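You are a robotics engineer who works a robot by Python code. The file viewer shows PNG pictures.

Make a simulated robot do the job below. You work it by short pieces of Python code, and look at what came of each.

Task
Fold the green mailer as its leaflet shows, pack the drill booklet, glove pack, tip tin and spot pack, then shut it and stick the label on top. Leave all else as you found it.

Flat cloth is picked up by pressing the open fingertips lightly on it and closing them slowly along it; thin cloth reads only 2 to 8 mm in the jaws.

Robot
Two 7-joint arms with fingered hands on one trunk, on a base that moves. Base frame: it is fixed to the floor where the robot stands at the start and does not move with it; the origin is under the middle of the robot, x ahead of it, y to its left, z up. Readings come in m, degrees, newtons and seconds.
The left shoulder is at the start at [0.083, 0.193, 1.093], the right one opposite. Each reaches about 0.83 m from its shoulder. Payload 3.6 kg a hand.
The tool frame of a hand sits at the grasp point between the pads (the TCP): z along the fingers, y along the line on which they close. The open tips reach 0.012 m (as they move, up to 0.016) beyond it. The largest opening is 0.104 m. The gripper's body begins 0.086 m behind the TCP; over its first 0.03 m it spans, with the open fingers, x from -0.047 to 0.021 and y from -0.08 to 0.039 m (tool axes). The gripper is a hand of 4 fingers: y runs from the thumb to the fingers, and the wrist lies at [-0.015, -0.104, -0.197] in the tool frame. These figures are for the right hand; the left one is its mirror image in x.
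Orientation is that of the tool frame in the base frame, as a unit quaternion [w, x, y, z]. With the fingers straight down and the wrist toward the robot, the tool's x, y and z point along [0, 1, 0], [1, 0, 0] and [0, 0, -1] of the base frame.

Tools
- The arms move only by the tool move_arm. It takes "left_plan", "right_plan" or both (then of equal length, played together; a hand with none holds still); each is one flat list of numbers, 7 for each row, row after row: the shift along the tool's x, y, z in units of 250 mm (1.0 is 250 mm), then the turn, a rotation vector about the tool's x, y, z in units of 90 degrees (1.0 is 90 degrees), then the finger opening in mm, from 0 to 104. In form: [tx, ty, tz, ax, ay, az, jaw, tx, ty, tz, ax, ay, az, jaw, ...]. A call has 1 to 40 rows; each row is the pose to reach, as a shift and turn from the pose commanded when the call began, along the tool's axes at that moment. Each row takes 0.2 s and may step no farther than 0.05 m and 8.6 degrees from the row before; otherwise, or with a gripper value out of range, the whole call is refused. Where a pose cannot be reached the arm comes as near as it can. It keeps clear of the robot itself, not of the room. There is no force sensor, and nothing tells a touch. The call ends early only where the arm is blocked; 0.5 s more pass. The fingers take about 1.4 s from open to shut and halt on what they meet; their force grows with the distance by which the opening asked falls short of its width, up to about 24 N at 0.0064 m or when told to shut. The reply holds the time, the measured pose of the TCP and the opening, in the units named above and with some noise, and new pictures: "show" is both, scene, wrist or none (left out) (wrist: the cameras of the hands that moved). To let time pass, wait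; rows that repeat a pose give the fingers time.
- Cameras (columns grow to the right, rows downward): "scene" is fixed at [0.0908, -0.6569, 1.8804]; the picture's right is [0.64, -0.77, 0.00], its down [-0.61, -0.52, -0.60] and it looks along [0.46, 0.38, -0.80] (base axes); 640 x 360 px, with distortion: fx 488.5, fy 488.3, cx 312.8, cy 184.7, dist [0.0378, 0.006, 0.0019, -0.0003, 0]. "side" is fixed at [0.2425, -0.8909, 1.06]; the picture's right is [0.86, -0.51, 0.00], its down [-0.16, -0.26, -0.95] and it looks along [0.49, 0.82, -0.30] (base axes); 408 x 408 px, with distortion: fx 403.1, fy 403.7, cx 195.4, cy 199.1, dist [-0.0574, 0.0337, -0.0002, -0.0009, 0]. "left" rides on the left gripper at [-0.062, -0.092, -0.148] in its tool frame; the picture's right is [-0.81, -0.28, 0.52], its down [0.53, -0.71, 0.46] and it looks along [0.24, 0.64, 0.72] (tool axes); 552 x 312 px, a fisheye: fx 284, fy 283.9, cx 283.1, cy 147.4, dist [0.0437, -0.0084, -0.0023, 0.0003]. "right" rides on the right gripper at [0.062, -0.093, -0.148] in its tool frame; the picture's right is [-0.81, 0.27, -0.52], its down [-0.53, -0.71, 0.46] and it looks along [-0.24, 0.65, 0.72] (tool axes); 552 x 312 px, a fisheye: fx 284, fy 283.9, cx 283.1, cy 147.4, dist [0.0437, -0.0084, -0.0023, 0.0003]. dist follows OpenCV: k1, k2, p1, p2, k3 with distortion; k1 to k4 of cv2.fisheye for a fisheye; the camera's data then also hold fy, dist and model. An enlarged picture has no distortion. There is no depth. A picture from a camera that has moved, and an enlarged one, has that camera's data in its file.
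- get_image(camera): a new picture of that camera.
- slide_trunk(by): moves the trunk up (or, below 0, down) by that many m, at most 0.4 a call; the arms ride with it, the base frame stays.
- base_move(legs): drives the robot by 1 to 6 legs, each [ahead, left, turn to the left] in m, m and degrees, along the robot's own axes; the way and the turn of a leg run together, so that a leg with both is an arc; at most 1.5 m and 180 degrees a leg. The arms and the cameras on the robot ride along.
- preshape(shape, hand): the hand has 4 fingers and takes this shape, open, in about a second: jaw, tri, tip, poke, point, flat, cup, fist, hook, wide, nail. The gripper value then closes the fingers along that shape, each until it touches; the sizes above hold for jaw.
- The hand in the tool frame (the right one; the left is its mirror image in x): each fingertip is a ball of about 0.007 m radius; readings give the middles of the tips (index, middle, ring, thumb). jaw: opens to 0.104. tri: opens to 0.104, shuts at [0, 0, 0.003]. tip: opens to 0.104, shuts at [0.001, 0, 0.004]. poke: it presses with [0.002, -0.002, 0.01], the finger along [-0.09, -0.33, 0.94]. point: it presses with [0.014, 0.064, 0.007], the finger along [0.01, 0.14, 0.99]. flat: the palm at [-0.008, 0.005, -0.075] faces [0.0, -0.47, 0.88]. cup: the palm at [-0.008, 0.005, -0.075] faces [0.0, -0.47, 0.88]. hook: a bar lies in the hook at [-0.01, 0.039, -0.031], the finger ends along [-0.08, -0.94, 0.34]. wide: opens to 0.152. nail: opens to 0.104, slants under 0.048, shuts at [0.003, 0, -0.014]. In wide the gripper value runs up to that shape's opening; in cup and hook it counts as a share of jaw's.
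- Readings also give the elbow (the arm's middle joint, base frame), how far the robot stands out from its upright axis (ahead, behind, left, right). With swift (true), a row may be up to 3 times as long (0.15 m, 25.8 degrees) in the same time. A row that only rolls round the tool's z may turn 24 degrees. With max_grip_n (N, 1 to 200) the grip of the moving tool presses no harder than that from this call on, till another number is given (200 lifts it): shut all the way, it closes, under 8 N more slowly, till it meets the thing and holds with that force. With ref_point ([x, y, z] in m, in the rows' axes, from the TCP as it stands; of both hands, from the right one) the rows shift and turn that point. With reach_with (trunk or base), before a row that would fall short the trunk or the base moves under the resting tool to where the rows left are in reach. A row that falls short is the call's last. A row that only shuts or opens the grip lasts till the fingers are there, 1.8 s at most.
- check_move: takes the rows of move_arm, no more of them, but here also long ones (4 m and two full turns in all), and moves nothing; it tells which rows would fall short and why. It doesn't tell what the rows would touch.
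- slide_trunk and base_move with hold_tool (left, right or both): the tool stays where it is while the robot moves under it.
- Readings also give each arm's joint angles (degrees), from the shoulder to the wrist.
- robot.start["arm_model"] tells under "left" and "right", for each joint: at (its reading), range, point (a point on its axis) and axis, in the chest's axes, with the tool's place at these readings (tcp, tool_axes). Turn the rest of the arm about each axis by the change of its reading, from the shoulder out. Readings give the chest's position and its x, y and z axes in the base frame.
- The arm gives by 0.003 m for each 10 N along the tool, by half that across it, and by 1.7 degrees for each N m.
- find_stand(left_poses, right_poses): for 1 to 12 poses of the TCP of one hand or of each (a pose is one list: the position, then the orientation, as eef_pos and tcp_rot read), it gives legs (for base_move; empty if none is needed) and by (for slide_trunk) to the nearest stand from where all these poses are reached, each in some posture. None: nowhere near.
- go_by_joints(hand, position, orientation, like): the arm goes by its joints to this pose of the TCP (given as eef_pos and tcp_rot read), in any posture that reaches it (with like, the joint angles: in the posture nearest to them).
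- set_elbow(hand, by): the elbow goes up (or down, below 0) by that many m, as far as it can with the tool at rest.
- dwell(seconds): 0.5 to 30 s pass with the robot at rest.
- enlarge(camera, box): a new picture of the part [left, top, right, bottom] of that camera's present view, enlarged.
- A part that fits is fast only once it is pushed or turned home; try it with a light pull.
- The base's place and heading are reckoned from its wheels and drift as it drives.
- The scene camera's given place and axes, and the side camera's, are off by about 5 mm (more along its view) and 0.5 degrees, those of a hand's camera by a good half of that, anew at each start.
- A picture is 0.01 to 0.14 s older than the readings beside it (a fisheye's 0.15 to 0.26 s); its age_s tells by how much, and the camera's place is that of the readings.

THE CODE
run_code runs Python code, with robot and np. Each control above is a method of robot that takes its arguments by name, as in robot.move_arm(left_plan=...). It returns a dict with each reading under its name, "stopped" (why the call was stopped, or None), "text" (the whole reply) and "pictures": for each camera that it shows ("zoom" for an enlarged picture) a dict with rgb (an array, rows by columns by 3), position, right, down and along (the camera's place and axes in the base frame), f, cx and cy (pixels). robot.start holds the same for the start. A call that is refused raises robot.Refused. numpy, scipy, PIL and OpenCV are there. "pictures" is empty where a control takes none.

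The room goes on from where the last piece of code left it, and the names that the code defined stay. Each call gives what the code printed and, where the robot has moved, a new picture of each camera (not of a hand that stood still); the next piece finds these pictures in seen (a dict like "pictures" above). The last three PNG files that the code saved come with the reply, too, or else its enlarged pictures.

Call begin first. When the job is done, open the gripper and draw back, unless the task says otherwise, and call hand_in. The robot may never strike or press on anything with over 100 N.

Request:
begin()

```text
The code runs in /workdir/runs/start0.
time_s: 0.0
left_eef_pos: [0.5504, -0.0232, 0.9547]
left_tcp_rot: [0.0, 0.707, 0.707, 0.0]
left_opening: 0.1036
left_shape: jaw
left_fingertips: [[-0.0067, 0.0583, 0.0034], [0.0111, 0.0583, 0.004], [0.0281, 0.0605, 0.0001], [0.0, -0.059, 0.002]]
left_joint angles: [96.8, 6.7, -47.7, 103.4, 26.5, -115.2, 55.1]
left_elbow: [0.3722, 0.208, 0.9742]
right_eef_pos: [0.3285, -0.4346, 0.916]
right_tcp_rot: [0.001, 0.707, 0.707, 0.001]
right_opening: 0.1038
right_shape: jaw
right_fingertips: [[0.0063, 0.0577, 0.0032], [-0.0106, 0.0586, 0.0034], [-0.0279, 0.0592, -0.0002], [0.0, -0.0593, 0.0021]]
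right_joint angles: [44.3, 146.6, -57.0, 132.9, 41.6, 8.2, 75.9]
right_elbow: [0.0477, -0.3876, 1.3381]
trunk travel left (down, up): [-0.324, 0.212]
robot x, y, heading: [0.0019, -0.0029, 0.0]
stands out: [0.626, 0.28, 0.274, 0.516]
chest position: [0.066, 0.0003, 1.1036]
chest axes: [[0.8382, 0.0, -0.5453], [0.0, 1.0, 0.0], [0.5453, 0.0, 0.8382]]
at 0 s; pictures: scene, right, left, side
```

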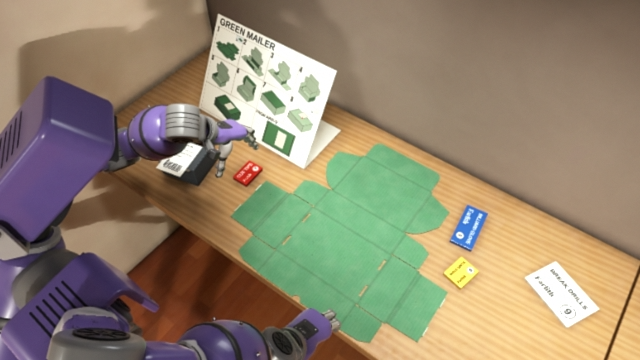

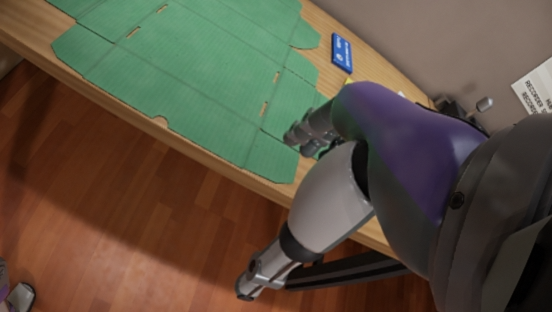

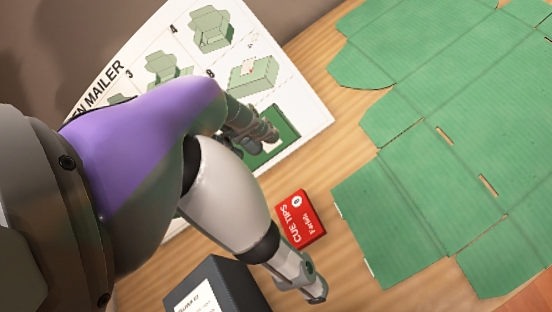

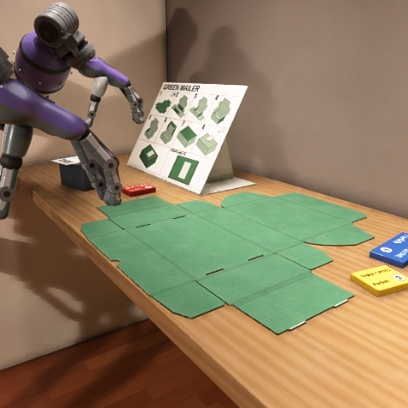

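```python
from PIL import Image
import os
print(robot.start.keys())
r=robot.enlarge(camera="scene", box=[190,5,350,175])
Image.fromarray(r['pictures']['zoom']['rgb']).save('a.png')
print({k:(v if k!='rgb' else v.shape) for k,v in r['pictures']['zoom'].items()})
r=robot.enlarge(camera="side", box=[120,75,260,205])
Image.fromarray(r['pictures']['zoom']['rgb']).save('b.png')
r=robot.enlarge(camera="scene", box=[220,130,470,350])
Image.fromarray(r['pictures']['zoom']['rgb']).save('c.png')
print(robot.start['arm_model'])
```

```text
dict_keys(['stopped', 'text', 'time_s', 'left_eef_pos', 'left_tcp_rot', 'left_opening', 'left_shape', 'left_fingertips', 'left_joint angles', 'left_elbow', 'right_eef_pos', 'right_tcp_rot', 'right_opening', 'right_shape', 'right_fingertips', 'right_joint angles', 'right_elbow', 'trunk travel left (down, up)', 'robot x, y, heading', 'stands out', 'chest position', 'chest axes', 'pictures', 'arm_model'])
{'position': array([ 0.0908, -0.6569,  1.8804]), 'right': array([ 0.6423, -0.7664,  0.    ]), 'down': array([-0.6146, -0.5151, -0.5974]), 'along': array([ 0.4579,  0.3837, -0.8019]), 'f': 1033.0, 'cx': 410.1, 'cy': 378.9, 'age_s': 0.091, 'rgb': (358, 640, 3)}
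{'left': {'at': [96.84, 6.74, -47.74, 103.42, 26.52, -115.17, 55.08], 'range': [[-66.0, 170.0], [-23.0, 147.0], [-147.0, 147.0], [2.0, 144.0], [-164.0, 164.0], [-115.0, 115.0], [-172.0, 172.0]], 'point': [[0.02, 0.1246, 0.0], [0.02, 0.1926, 0.0], [0.1123, 0.2036, 0.0111], [0.3278, 0.2078, 0.0567], [0.3353, 0.1377, 0.1229], [0.2917, -0.0076, 0.2466], [0.3434, -0.0076, 0.2279]], 'axis': [[0.0, -1.0, 0.0], [-0.1191, 0.0, 0.9929], [-0.986, -0.1173, -0.1183], [0.1665, -0.6678, -0.7255], [0.2228, 0.7422, -0.632], [-0.2799, -0.5723, -0.7708], [-0.9399, -0.0001, 0.3414]], 'slides': [False, False, False, False, False, False, False], 'tcp': [0.4868, -0.0226, 0.1382], 'tool_axes': [[-0.0001, 1.0, 0.0001], [0.8383, 0.0, 0.5452], [0.5452, 0.0001, -0.8383]]}, 'right': {'at': [44.32, 146.57, -56.97, 132.9, 41.58, 8.15, 75.93], 'range': [[-66.0, 170.0], [-23.0, 147.0], [-147.0, 147.0], [2.0, 144.0], [-164.0, 164.0], [-115.0, 115.0], [-172.0, 172.0]], 'point': [[0.02, -0.1246, 0.0], [0.02, -0.1926, 0.0], [-0.0346, -0.2442, 0.0559], [-0.1411, -0.3849, 0.1877], [-0.0548, -0.4232, 0.1675], [0.1252, -0.4502, 0.0951], [0.1769, -0.4502, 0.0764]], 'axis': [[0.0, -1.0, 0.0], [-0.7154, 0.0, -0.6987], [-0.5831, -0.5509, 0.5971], [0.39, 0.4549, 0.8006], [0.919, -0.1375, -0.3695], [0.3302, -0.2436, 0.9119], [0.9403, 0.0, -0.3405]], 'slides': [False, False, False, False, False, False, False], 'tcp': [0.3204, -0.4351, -0.0131], 'tool_axes': [[0.0001, 1.0, 0.0005], [0.8378, -0.0004, 0.546], [0.546, 0.0003, -0.8378]]}}
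at 0 s; pictures: a.png, b.png, c.png
```

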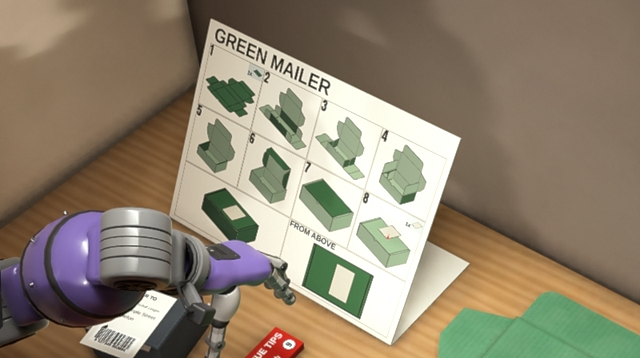

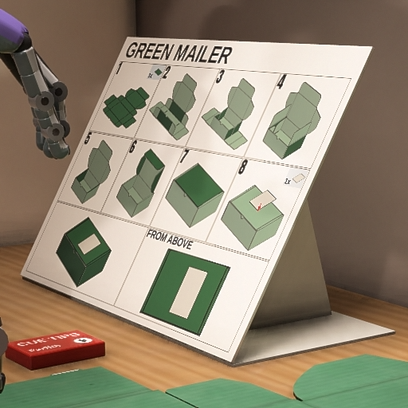

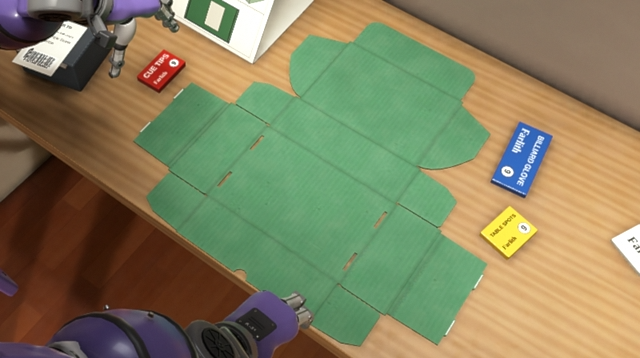

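```python
def zoom(cam, box, name=None, up=1):
    r=robot.enlarge(camera=cam, box=box)
    p=r['pictures']['zoom']
    if name:
        im=Image.fromarray(p['rgb'])
        if up!=1: im=im.resize((int(im.width*up),int(im.height*up)),Image.LANCZOS)
        im.save(name)
    return p
zoom("scene",[205,25,275,80],'a.png',2)
zoom("scene",[260,50,335,105],'b.png',2)
zoom("scene",[200,55,275,115],'c.png',2)
```

```text
at 0 s; pictures: a.png, b.png, c.png
```

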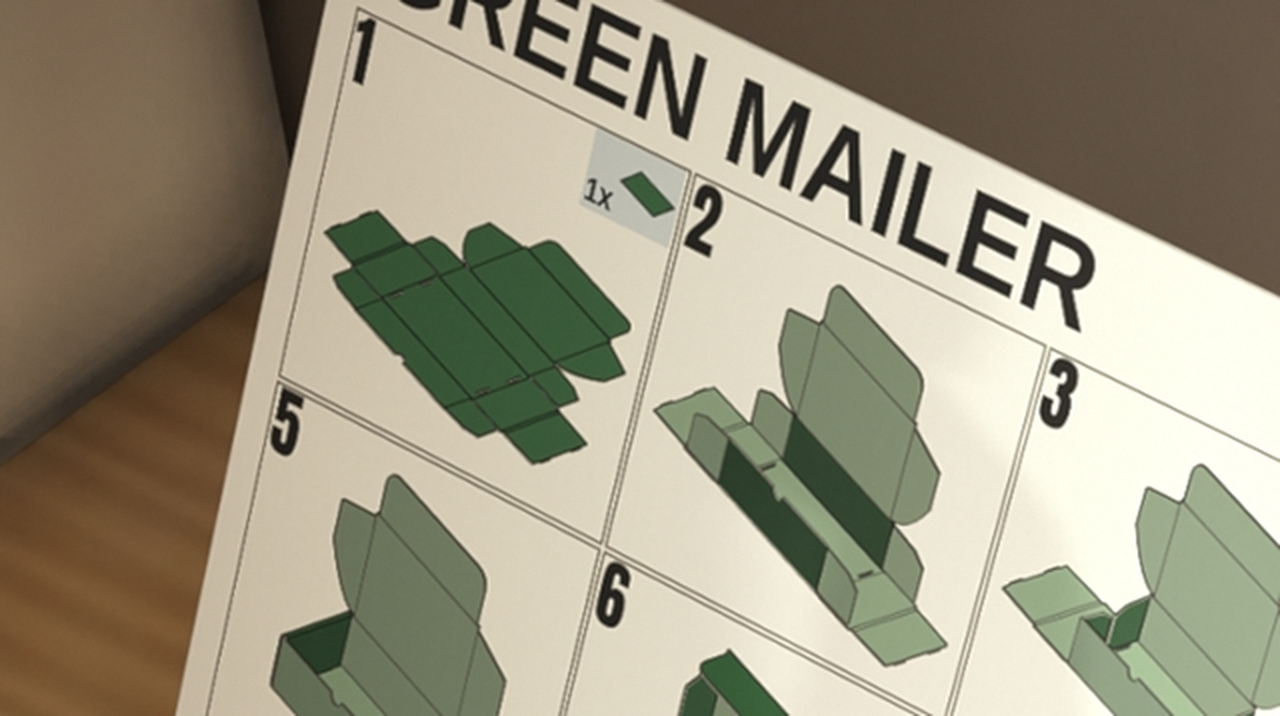

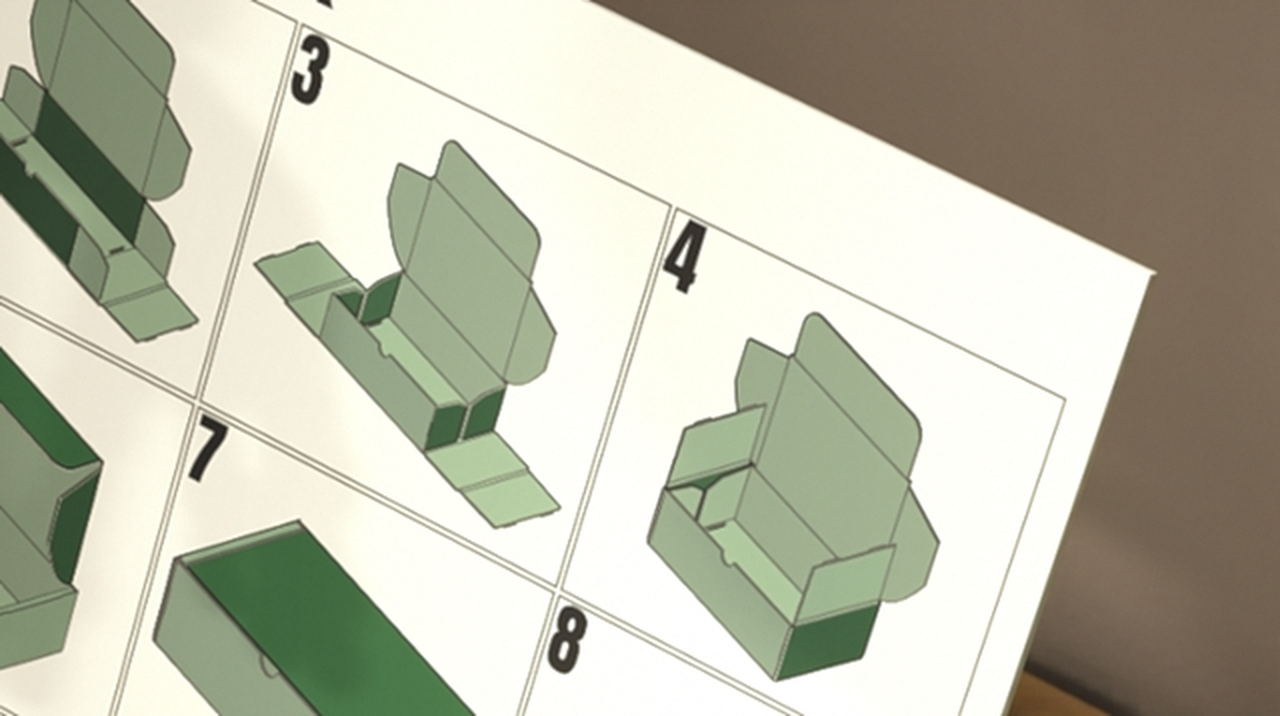

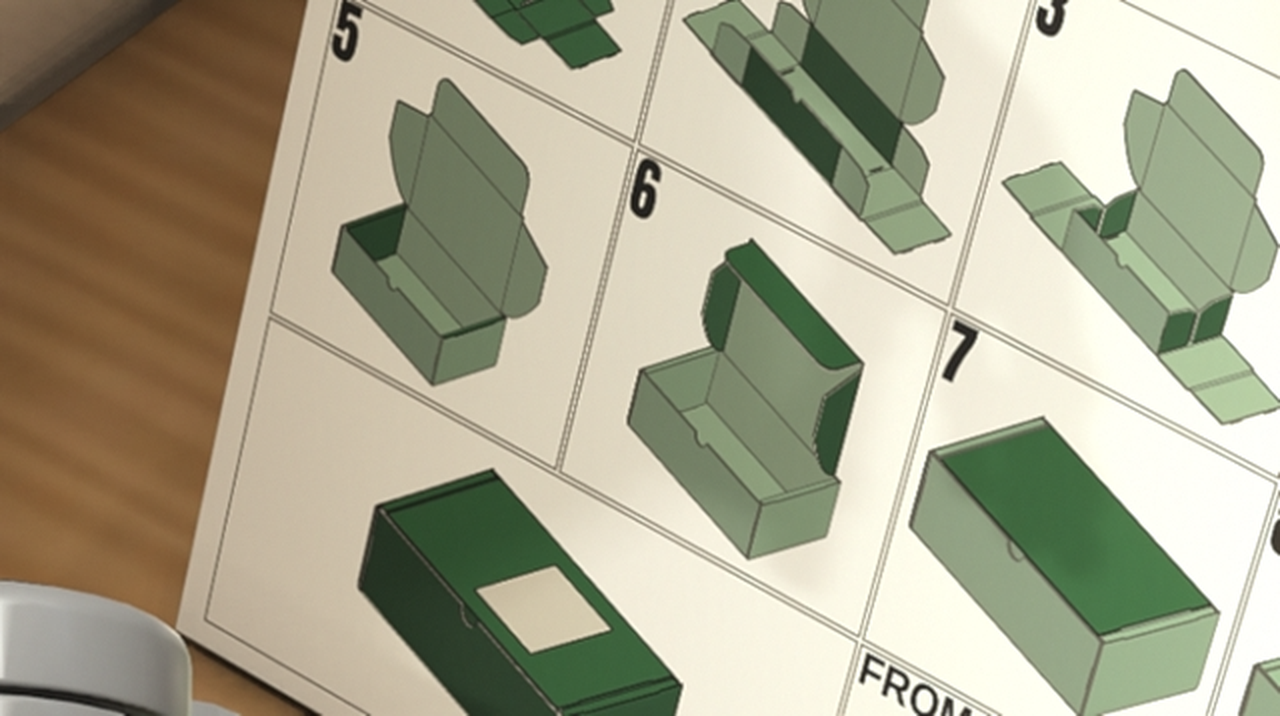

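```python
zoom("scene",[250,85,325,160],'a.png',2)
zoom("side",[140,90,208,158],'b.png',2.5)
zoom("side",[175,90,243,158],'c.png',2.5)
```

```text
at 0 s; pictures: a.png, b.png, c.png
```

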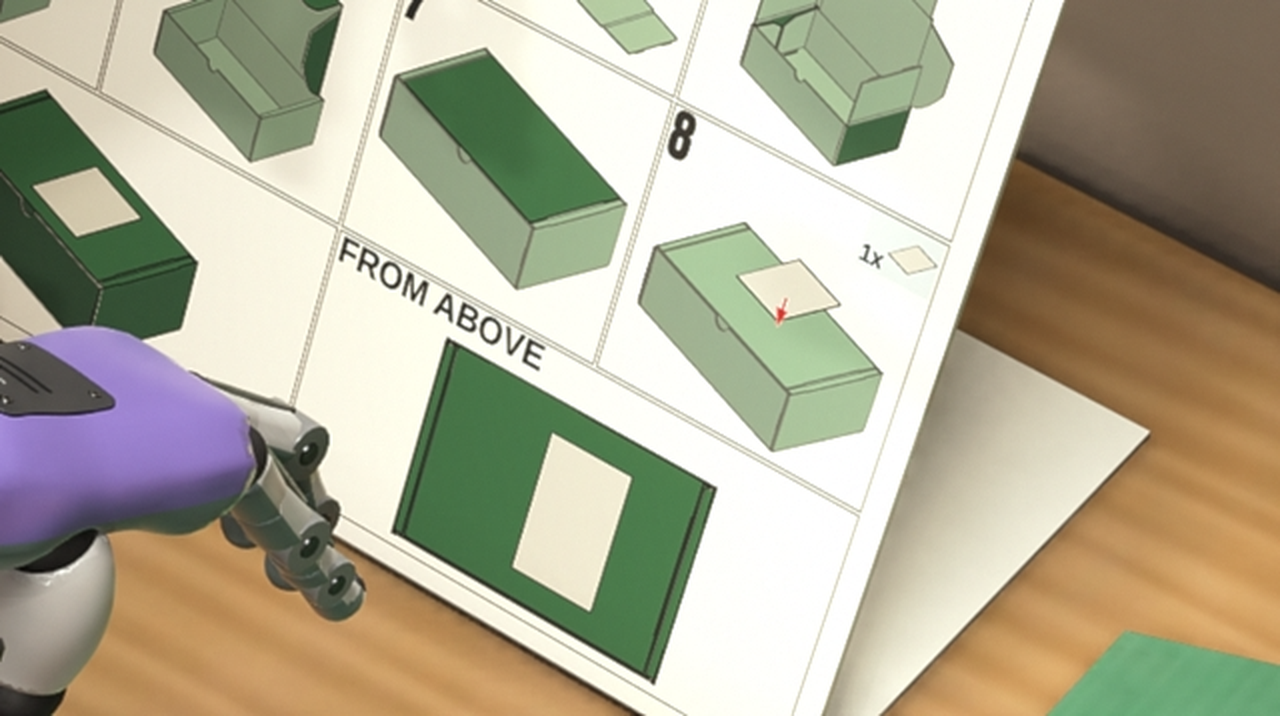

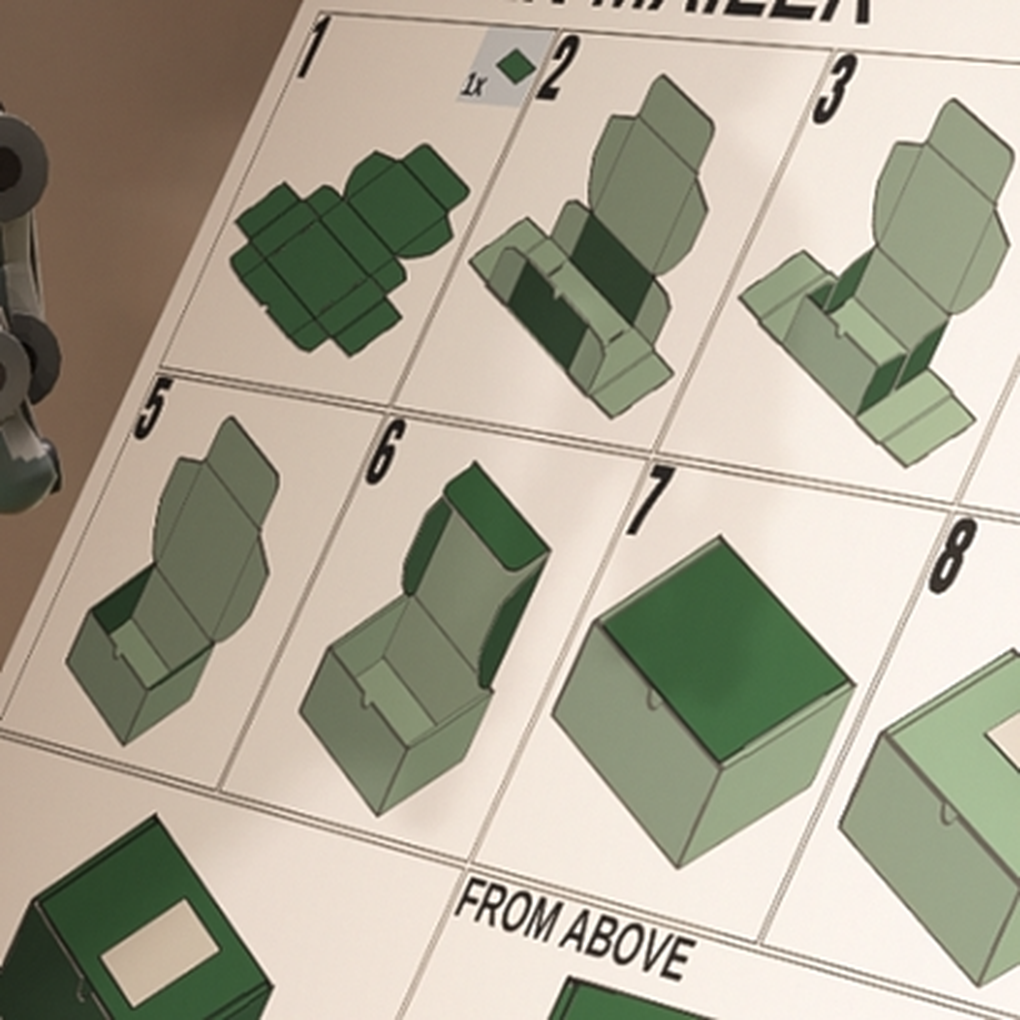

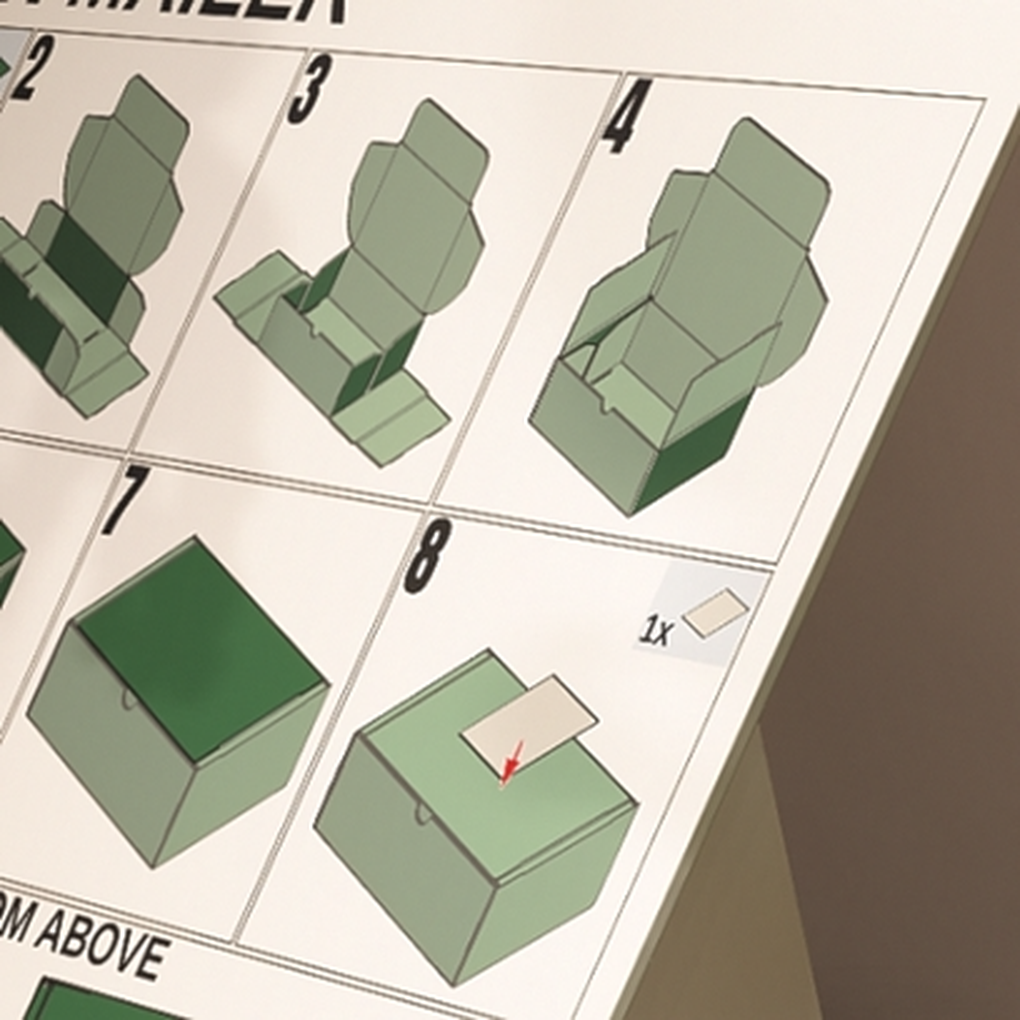

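```python
import cv2, time
from scipy.spatial.transform import Rotation as Rot
np.set_printoptions(precision=4, suppress=True, linewidth=160)
for c,p in robot.start['pictures'].items():
    print(c,{k:(v if k!='rgb' else v.shape) for k,v in p.items()})
def camR(p):
    R=np.array([p['right'],p['down'],p['along']],float)
    u,s,vt=np.linalg.svd(R); return u@vt
def Kof(p):
    return np.array([[p['f'],0,p['cx']],[0,p.get('fy',p['f']),p['cy']],[0,0,1]],float)
def isfish(p): return 'fish' in str(p.get('model',''))
def ray(p,uv):
    uv=np.array(uv,float).reshape(-1,1,2)
    if 'dist' in p and p['dist'] is not None:
        if isfish(p): n=cv2.fisheye.undistortPoints(uv,Kof(p),np.array(p['dist'],float)[:4].reshape(4,1))
        else: n=cv2.undistortPoints(uv,Kof(p),np.array(p['dist'],float))
        n=n.reshape(-1,2)
    else:
        n=(uv.reshape(-1,2)-[p['cx'],p['cy']])/[p['f'],p.get('fy',p['f'])]
    d=np.c_[n,np.ones(len(n))]@camR(p)
    return d/np.linalg.norm(d,axis=1,keepdims=True)
def proj(p,X):
    X=np.array(X,float).reshape(-1,3)
    Xc=(X-np.array(p['position']))@camR(p).T
    if 'dist' in p and p['dist'] is not None:
        if isfish(p):
            r=np.hypot(Xc[:,0],Xc[:,1]); th=np.arctan2(r,Xc[:,2]); k=p['dist']
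            td=th*(1+k[0]*th**2+k[1]*th**4+k[2]*th**6+k[3]*th**8)
            n=Xc[:,:2]*(td/np.maximum(r,1e-9))[:,None]
            return n*[p['f'],p.get('fy',p['f'])]+[p['cx'],p['cy']]
        return cv2.projectPoints(Xc,np.zeros(3),np.zeros(3),Kof(p),np.array(p['dist'],float))[0].reshape(-1,2)
    return Xc[:,:2]/Xc[:,2:]*[p['f'],p.get('fy',p['f'])]+[p['cx'],p['cy']]
def onz(p,uv,z):
    d=ray(p,uv); o=np.array(p['position']); return o+d*((z-o[2])/d[:,2])[:,None]
def tri(*obs):
    A=np.zeros((3,3)); b=np.zeros(3); L=[]
    for p,uv in obs:
        d=ray(p,uv)[0]; o=np.array(p['position']); M=np.eye(3)-np.outer(d,d); A+=M; b+=M@o; L.append((M,o))
    X=np.linalg.solve(A,b)
    return X,[round(float(np.linalg.norm(M@(X-o))),4) for M,o in L]
Zs=zoom("scene",[220,130,470,350],'a.png',2)
Zd=zoom("side",[70,130,390,400],'b.png',3)
print({k:(v if k!='rgb' else v.shape) for k,v in Zs.items()})
print({k:(v if k!='rgb' else v.shape) for k,v in Zd.items()})
```

```text
scene {'position': array([ 0.0908, -0.6569,  1.8804]), 'right': array([ 0.6423, -0.7664,  0.    ]), 'down': array([-0.6146, -0.5151, -0.5974]), 'along': array([ 0.4579,  0.3837, -0.8019]), 'f': 488.5, 'cx': 312.8, 'cy': 184.7, 'fy': 488.3, 'dist': array([ 0.0378,  0.006 ,  0.0019, -0.0003,  0.    ]), 'model': 'radial', 'age_s': 0.091, 'rgb': (360, 640, 3)}
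right {'position': array([ 0.2342, -0.3717,  1.0677]), 'right': array([ 0.2738, -0.8102,  0.5183]), 'down': array([-0.7131, -0.5326, -0.4559]), 'along': array([ 0.6454, -0.2447, -0.7236]), 'f': 284.0, 'cx': 283.1, 'cy': 147.4, 'fy': 283.9, 'dist': array([ 0.0437, -0.0084, -0.0023,  0.0003]), 'model': 'fisheye', 'age_s': 0.199, 'rgb': (312, 552, 3)}
left {'position': array([ 0.4573, -0.0834,  1.1038]), 'right': array([-0.2758, -0.8103, -0.5171]), 'down': array([-0.7134,  0.533 , -0.4548]), 'along': array([ 0.6442,  0.2434, -0.725 ]), 'f': 284.0, 'cx': 283.1, 'cy': 147.4, 'fy': 283.9, 'dist': array([ 0.0437, -0.0084, -0.0023,  0.0003]), 'model': 'fisheye', 'age_s': 0.227, 'rgb': (312, 552, 3)}
side {'position': array([ 0.2425, -0.8909,  1.06  ]), 'right': array([ 0.8579, -0.5138,  0.    ]), 'down': array([-0.1552, -0.2592, -0.9533]), 'along': array([ 0.4898,  0.8178, -0.3021]), 'f': 403.1, 'cx': 195.4, 'cy': 199.1, 'fy': 403.7, 'dist': array([-0.0574,  0.0337, -0.0002, -0.0009,  0.    ]), 'model': 'radial', 'age_s': 0.097, 'rgb': (408, 408, 3)}
{'position': array([ 0.0908, -0.6569,  1.8804]), 'right': array([ 0.6423, -0.7664,  0.    ]), 'down': array([-0.6146, -0.5151, -0.5974]), 'along': array([ 0.4579,  0.3837, -0.8019]), 'f': 799.1, 'cx': 267.6, 'cy': 89.4, 'age_s': 0.091, 'rgb': (358, 640, 3)}
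{'position': array([ 0.2425, -0.8909,  1.06  ]), 'right': array([ 0.8579, -0.5138,  0.    ]), 'down': array([-0.1552, -0.2592, -0.9533]), 'along': array([ 0.4898,  0.8178, -0.3021]), 'f': 503.9, 'cx': 159.1, 'cy': 134.0, 'age_s': 0.097, 'rgb': (408, 408, 3)}
at 0 s; pictures: a.png, b.png
```

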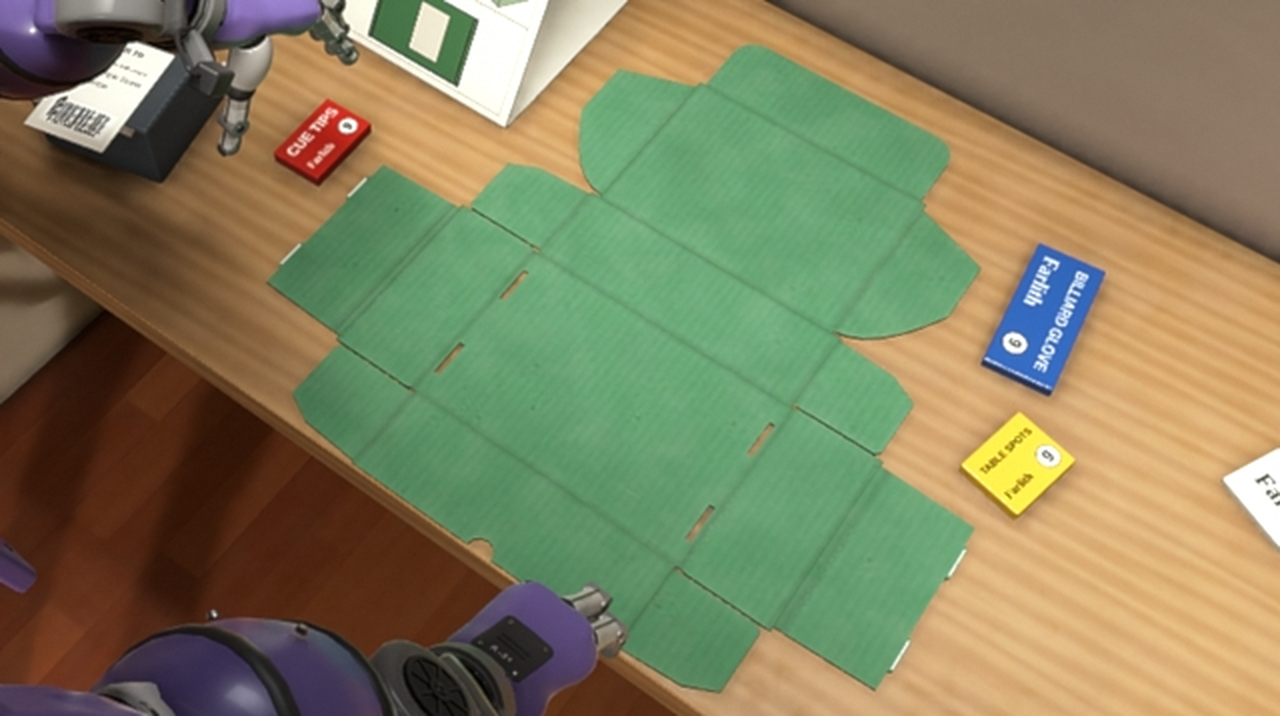

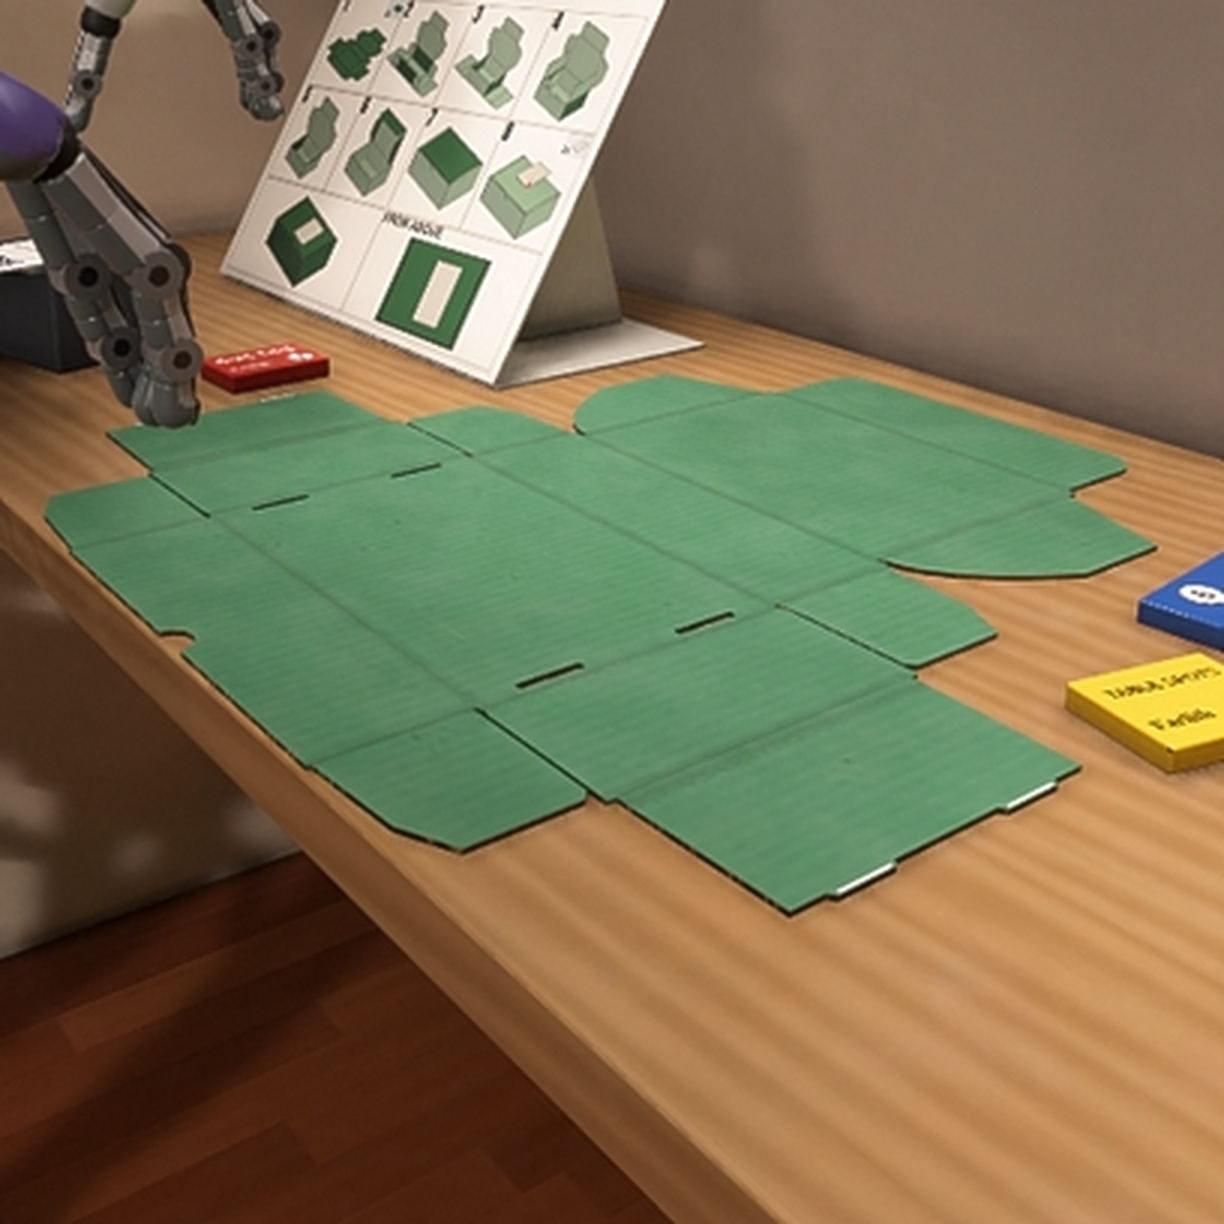

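```python
pairs={'RinF':((875,688),(790,908)),'RinB':((973,530),(1081,766)),'baseRF':((679,568),(478,709)),'baseRB':((796,407),(778,605)),
'baseLF':((412,389),(210,516)),'baseLB':((538,249),(470,455)),'LinF':((268,283),(107,433)),'LinB':((383,166),(322,391)),
'dustR':((980,268),(1156,546)),'dustL':((618,70),(662,374)),'lidRB':((838,333),(886,562)),'lidLB':((599,194),(580,432)),'earRB':((913,405),(996,634)),'earRF':((722,691),(463,848)),'lidRtip':((924,203),(1073,492))}
def sc(uv,k): return (np.array(uv)+0.5)/k-0.5
for n,(a,b) in pairs.items():
    print(n,*tri((Zs,sc(a,2)),(Zd,sc(b,3))))
P0=robot.start['pictures']
Image.fromarray(P0['left']['rgb']).resize((1656,936),Image.LANCZOS).save('a.png')
Image.fromarray(P0['right']['rgb']).resize((1656,936),Image.LANCZOS).save('b.png')
```

```text
RinF [ 0.5384 -0.5919  0.763 ] [0.0015, 0.0015]
RinB [ 0.6874 -0.5834  0.7633] [0.0007, 0.0007]
baseRF [ 0.5198 -0.4324  0.7636] [0.0026, 0.0026]
baseRB [ 0.6857 -0.4222  0.7645] [0.0027, 0.0027]
baseLF [ 0.5051 -0.1795  0.7617] [0.0019, 0.0019]
baseLB [ 0.6713 -0.1701  0.7629] [0.0025, 0.0025]
LinF [ 0.5009 -0.0204  0.7628] [0.0025, 0.0025]
LinB [ 0.6512 -0.0098  0.7631] [0.0025, 0.0025]
dustR [ 0.895  -0.4657  0.7634] [0.0018, 0.0018]
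dustL [ 0.8683 -0.0994  0.765 ] [0.0036, 0.0036]
lidRB [ 0.7654 -0.4098  0.763 ] [0.002, 0.002]
lidLB [ 0.7474 -0.1744  0.7654] [0.0031, 0.0031]
earRB [ 0.7483 -0.492   0.7631] [0.0016, 0.0016]
earRF [ 0.4666 -0.5107  0.7633] [0.0021, 0.0021]
lidRtip [ 0.9223 -0.3942  0.7635] [0.0019, 0.0019]
at 0 s; pictures: a.png, b.png
```

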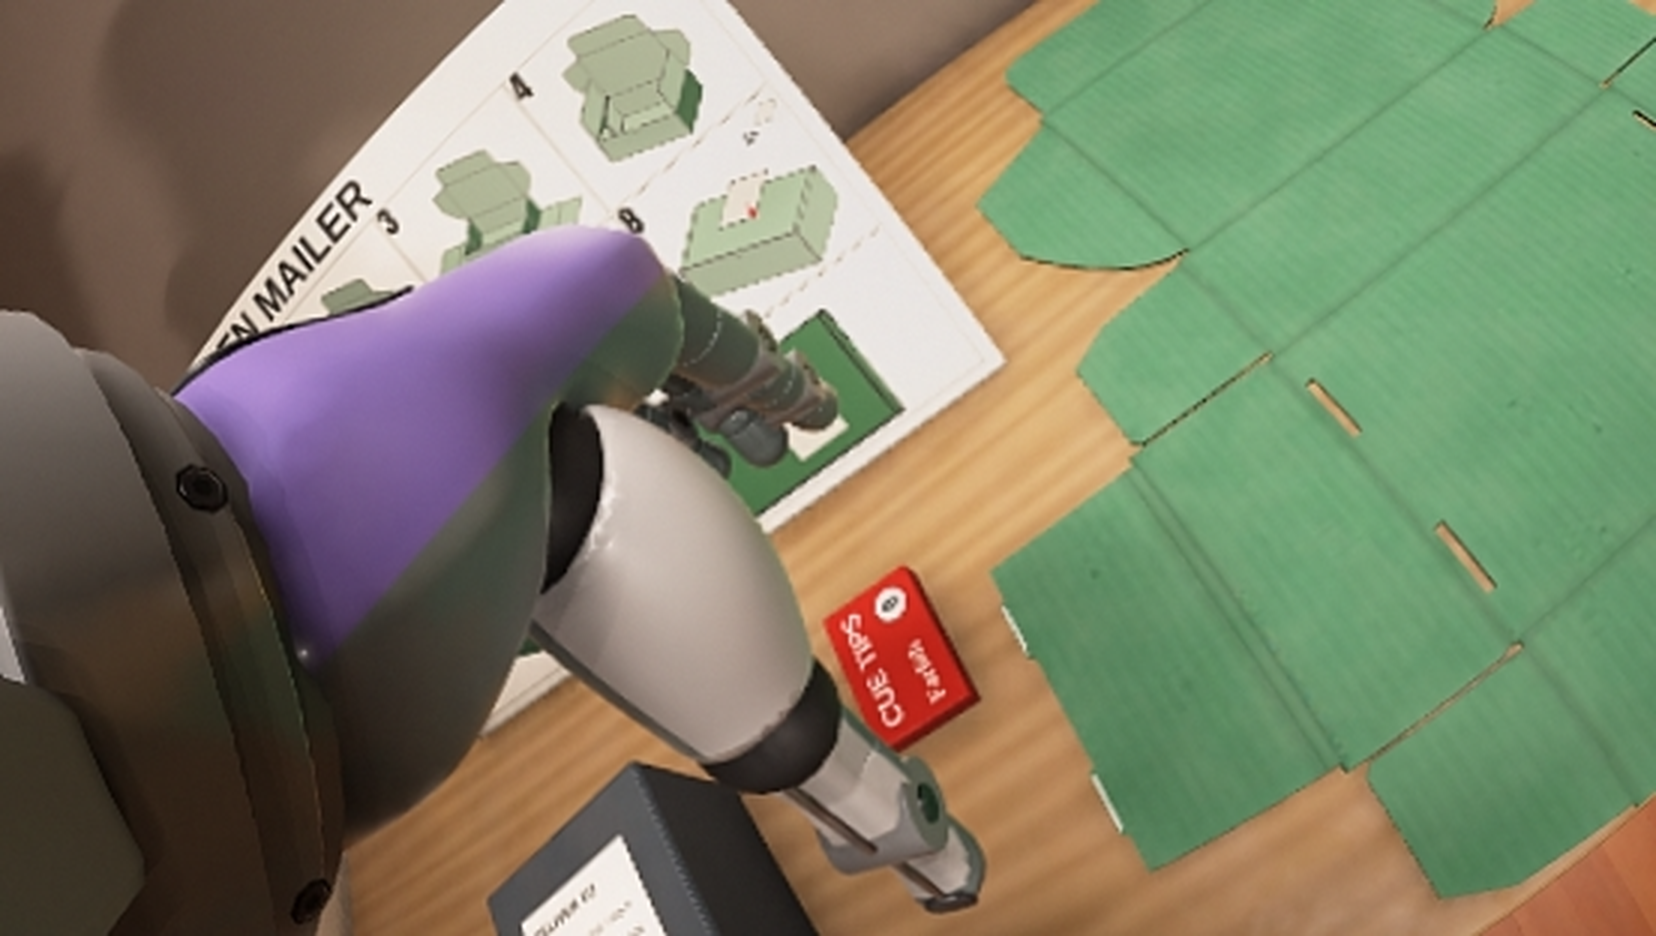

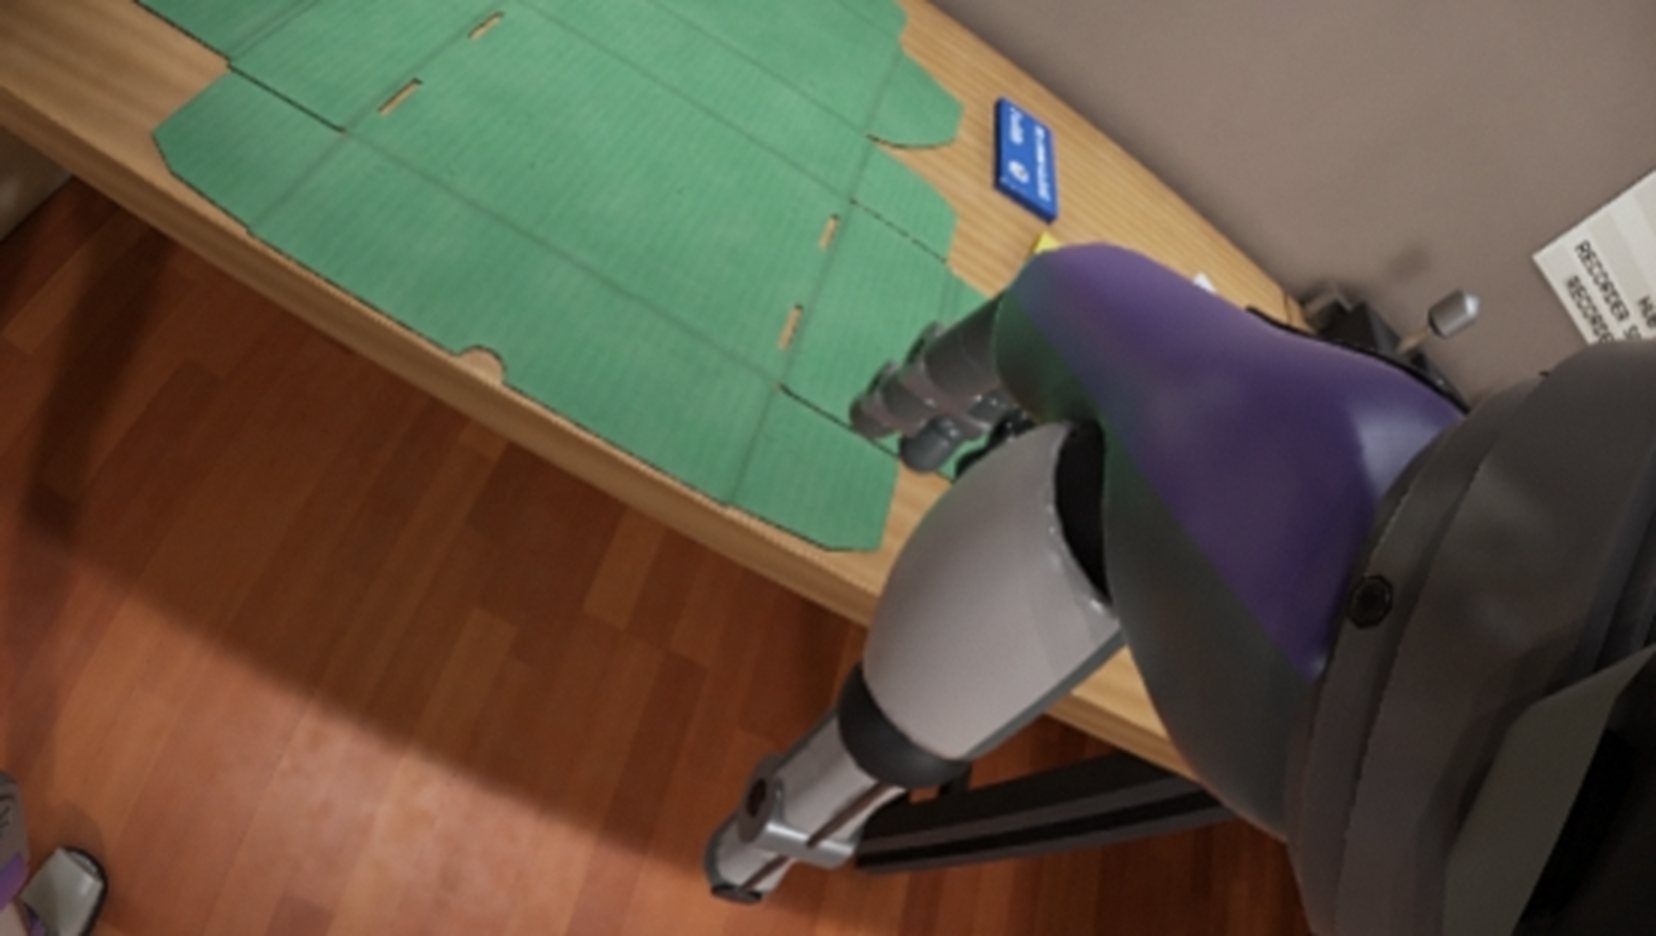

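```python
def topview(p,xr,yr,z,res=0.001,grid=0.05,name=None):
    xs=np.arange(xr[1],xr[0],-res); ys=np.arange(yr[1],yr[0],-res)
    X,Y=np.meshgrid(xs,ys,indexing='ij')
    pts=np.c_[X.ravel(),Y.ravel(),np.full(X.size,z)]
    if 'dist' in p and not isfish(p):
        Xc=(pts-np.array(p['position']))@camR(p).T; n=Xc[:,:2]/Xc[:,2:]; k=p['dist']; r2=(n**2).sum(1)
        rad=1+k[0]*r2+k[1]*r2**2+k[4]*r2**3
        xd=n[:,0]*rad+2*k[2]*n[:,0]*n[:,1]+k[3]*(r2+2*n[:,0]**2); yd=n[:,1]*rad+k[2]*(r2+2*n[:,1]**2)+2*k[3]*n[:,0]*n[:,1]
        uv=np.c_[xd*p['f']+p['cx'],yd*p['fy']+p['cy']]
    else: uv=proj(p,pts)
    uv=uv.reshape(X.shape+(2,)).astype(np.float32)
    im=cv2.remap(p['rgb'],uv[...,0],uv[...,1],cv2.INTER_CUBIC)
    if grid:
        ov=im.copy()
        for x in np.arange(np.ceil(xr[0]/grid)*grid,xr[1],grid):
            r=int(round((xr[1]-x)/res)); cv2.line(ov,(0,r),(im.shape[1],r),(255,255,255),1); cv2.putText(im,'%.2f'%x,(2,r-2),0,0.45,(255,255,0),1); cv2.putText(ov,'%.2f'%x,(2,r-2),0,0.45,(255,255,0),1)
        for y in np.arange(np.ceil(yr[0]/grid)*grid,yr[1],grid):
            c=int(round((yr[1]-y)/res)); cv2.line(ov,(c,0),(c,im.shape[0]),(255,255,255),1); cv2.putText(im,'%.2f'%y,(c+2,12),0,0.4,(255,255,0),1); cv2.putText(ov,'%.2f'%y,(c+2,12),0,0.4,(255,255,0),1)
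        im=cv2.addWeighted(im,0.72,ov,0.28,0)
    if name: Image.fromarray(im).save(name)
    return im
topview(P0['scene'],(0.35,1.1),(-1.05,0.45),0.763,0.001,name='a.png')
topview(Zs,(0.40,1.02),(-0.65,0.05),0.763,0.0005,name='b.png')
zoom("scene",[145,125,235,195],'c.png',2)
```

```text
at 0 s; pictures: a.png, b.png, c.png
```

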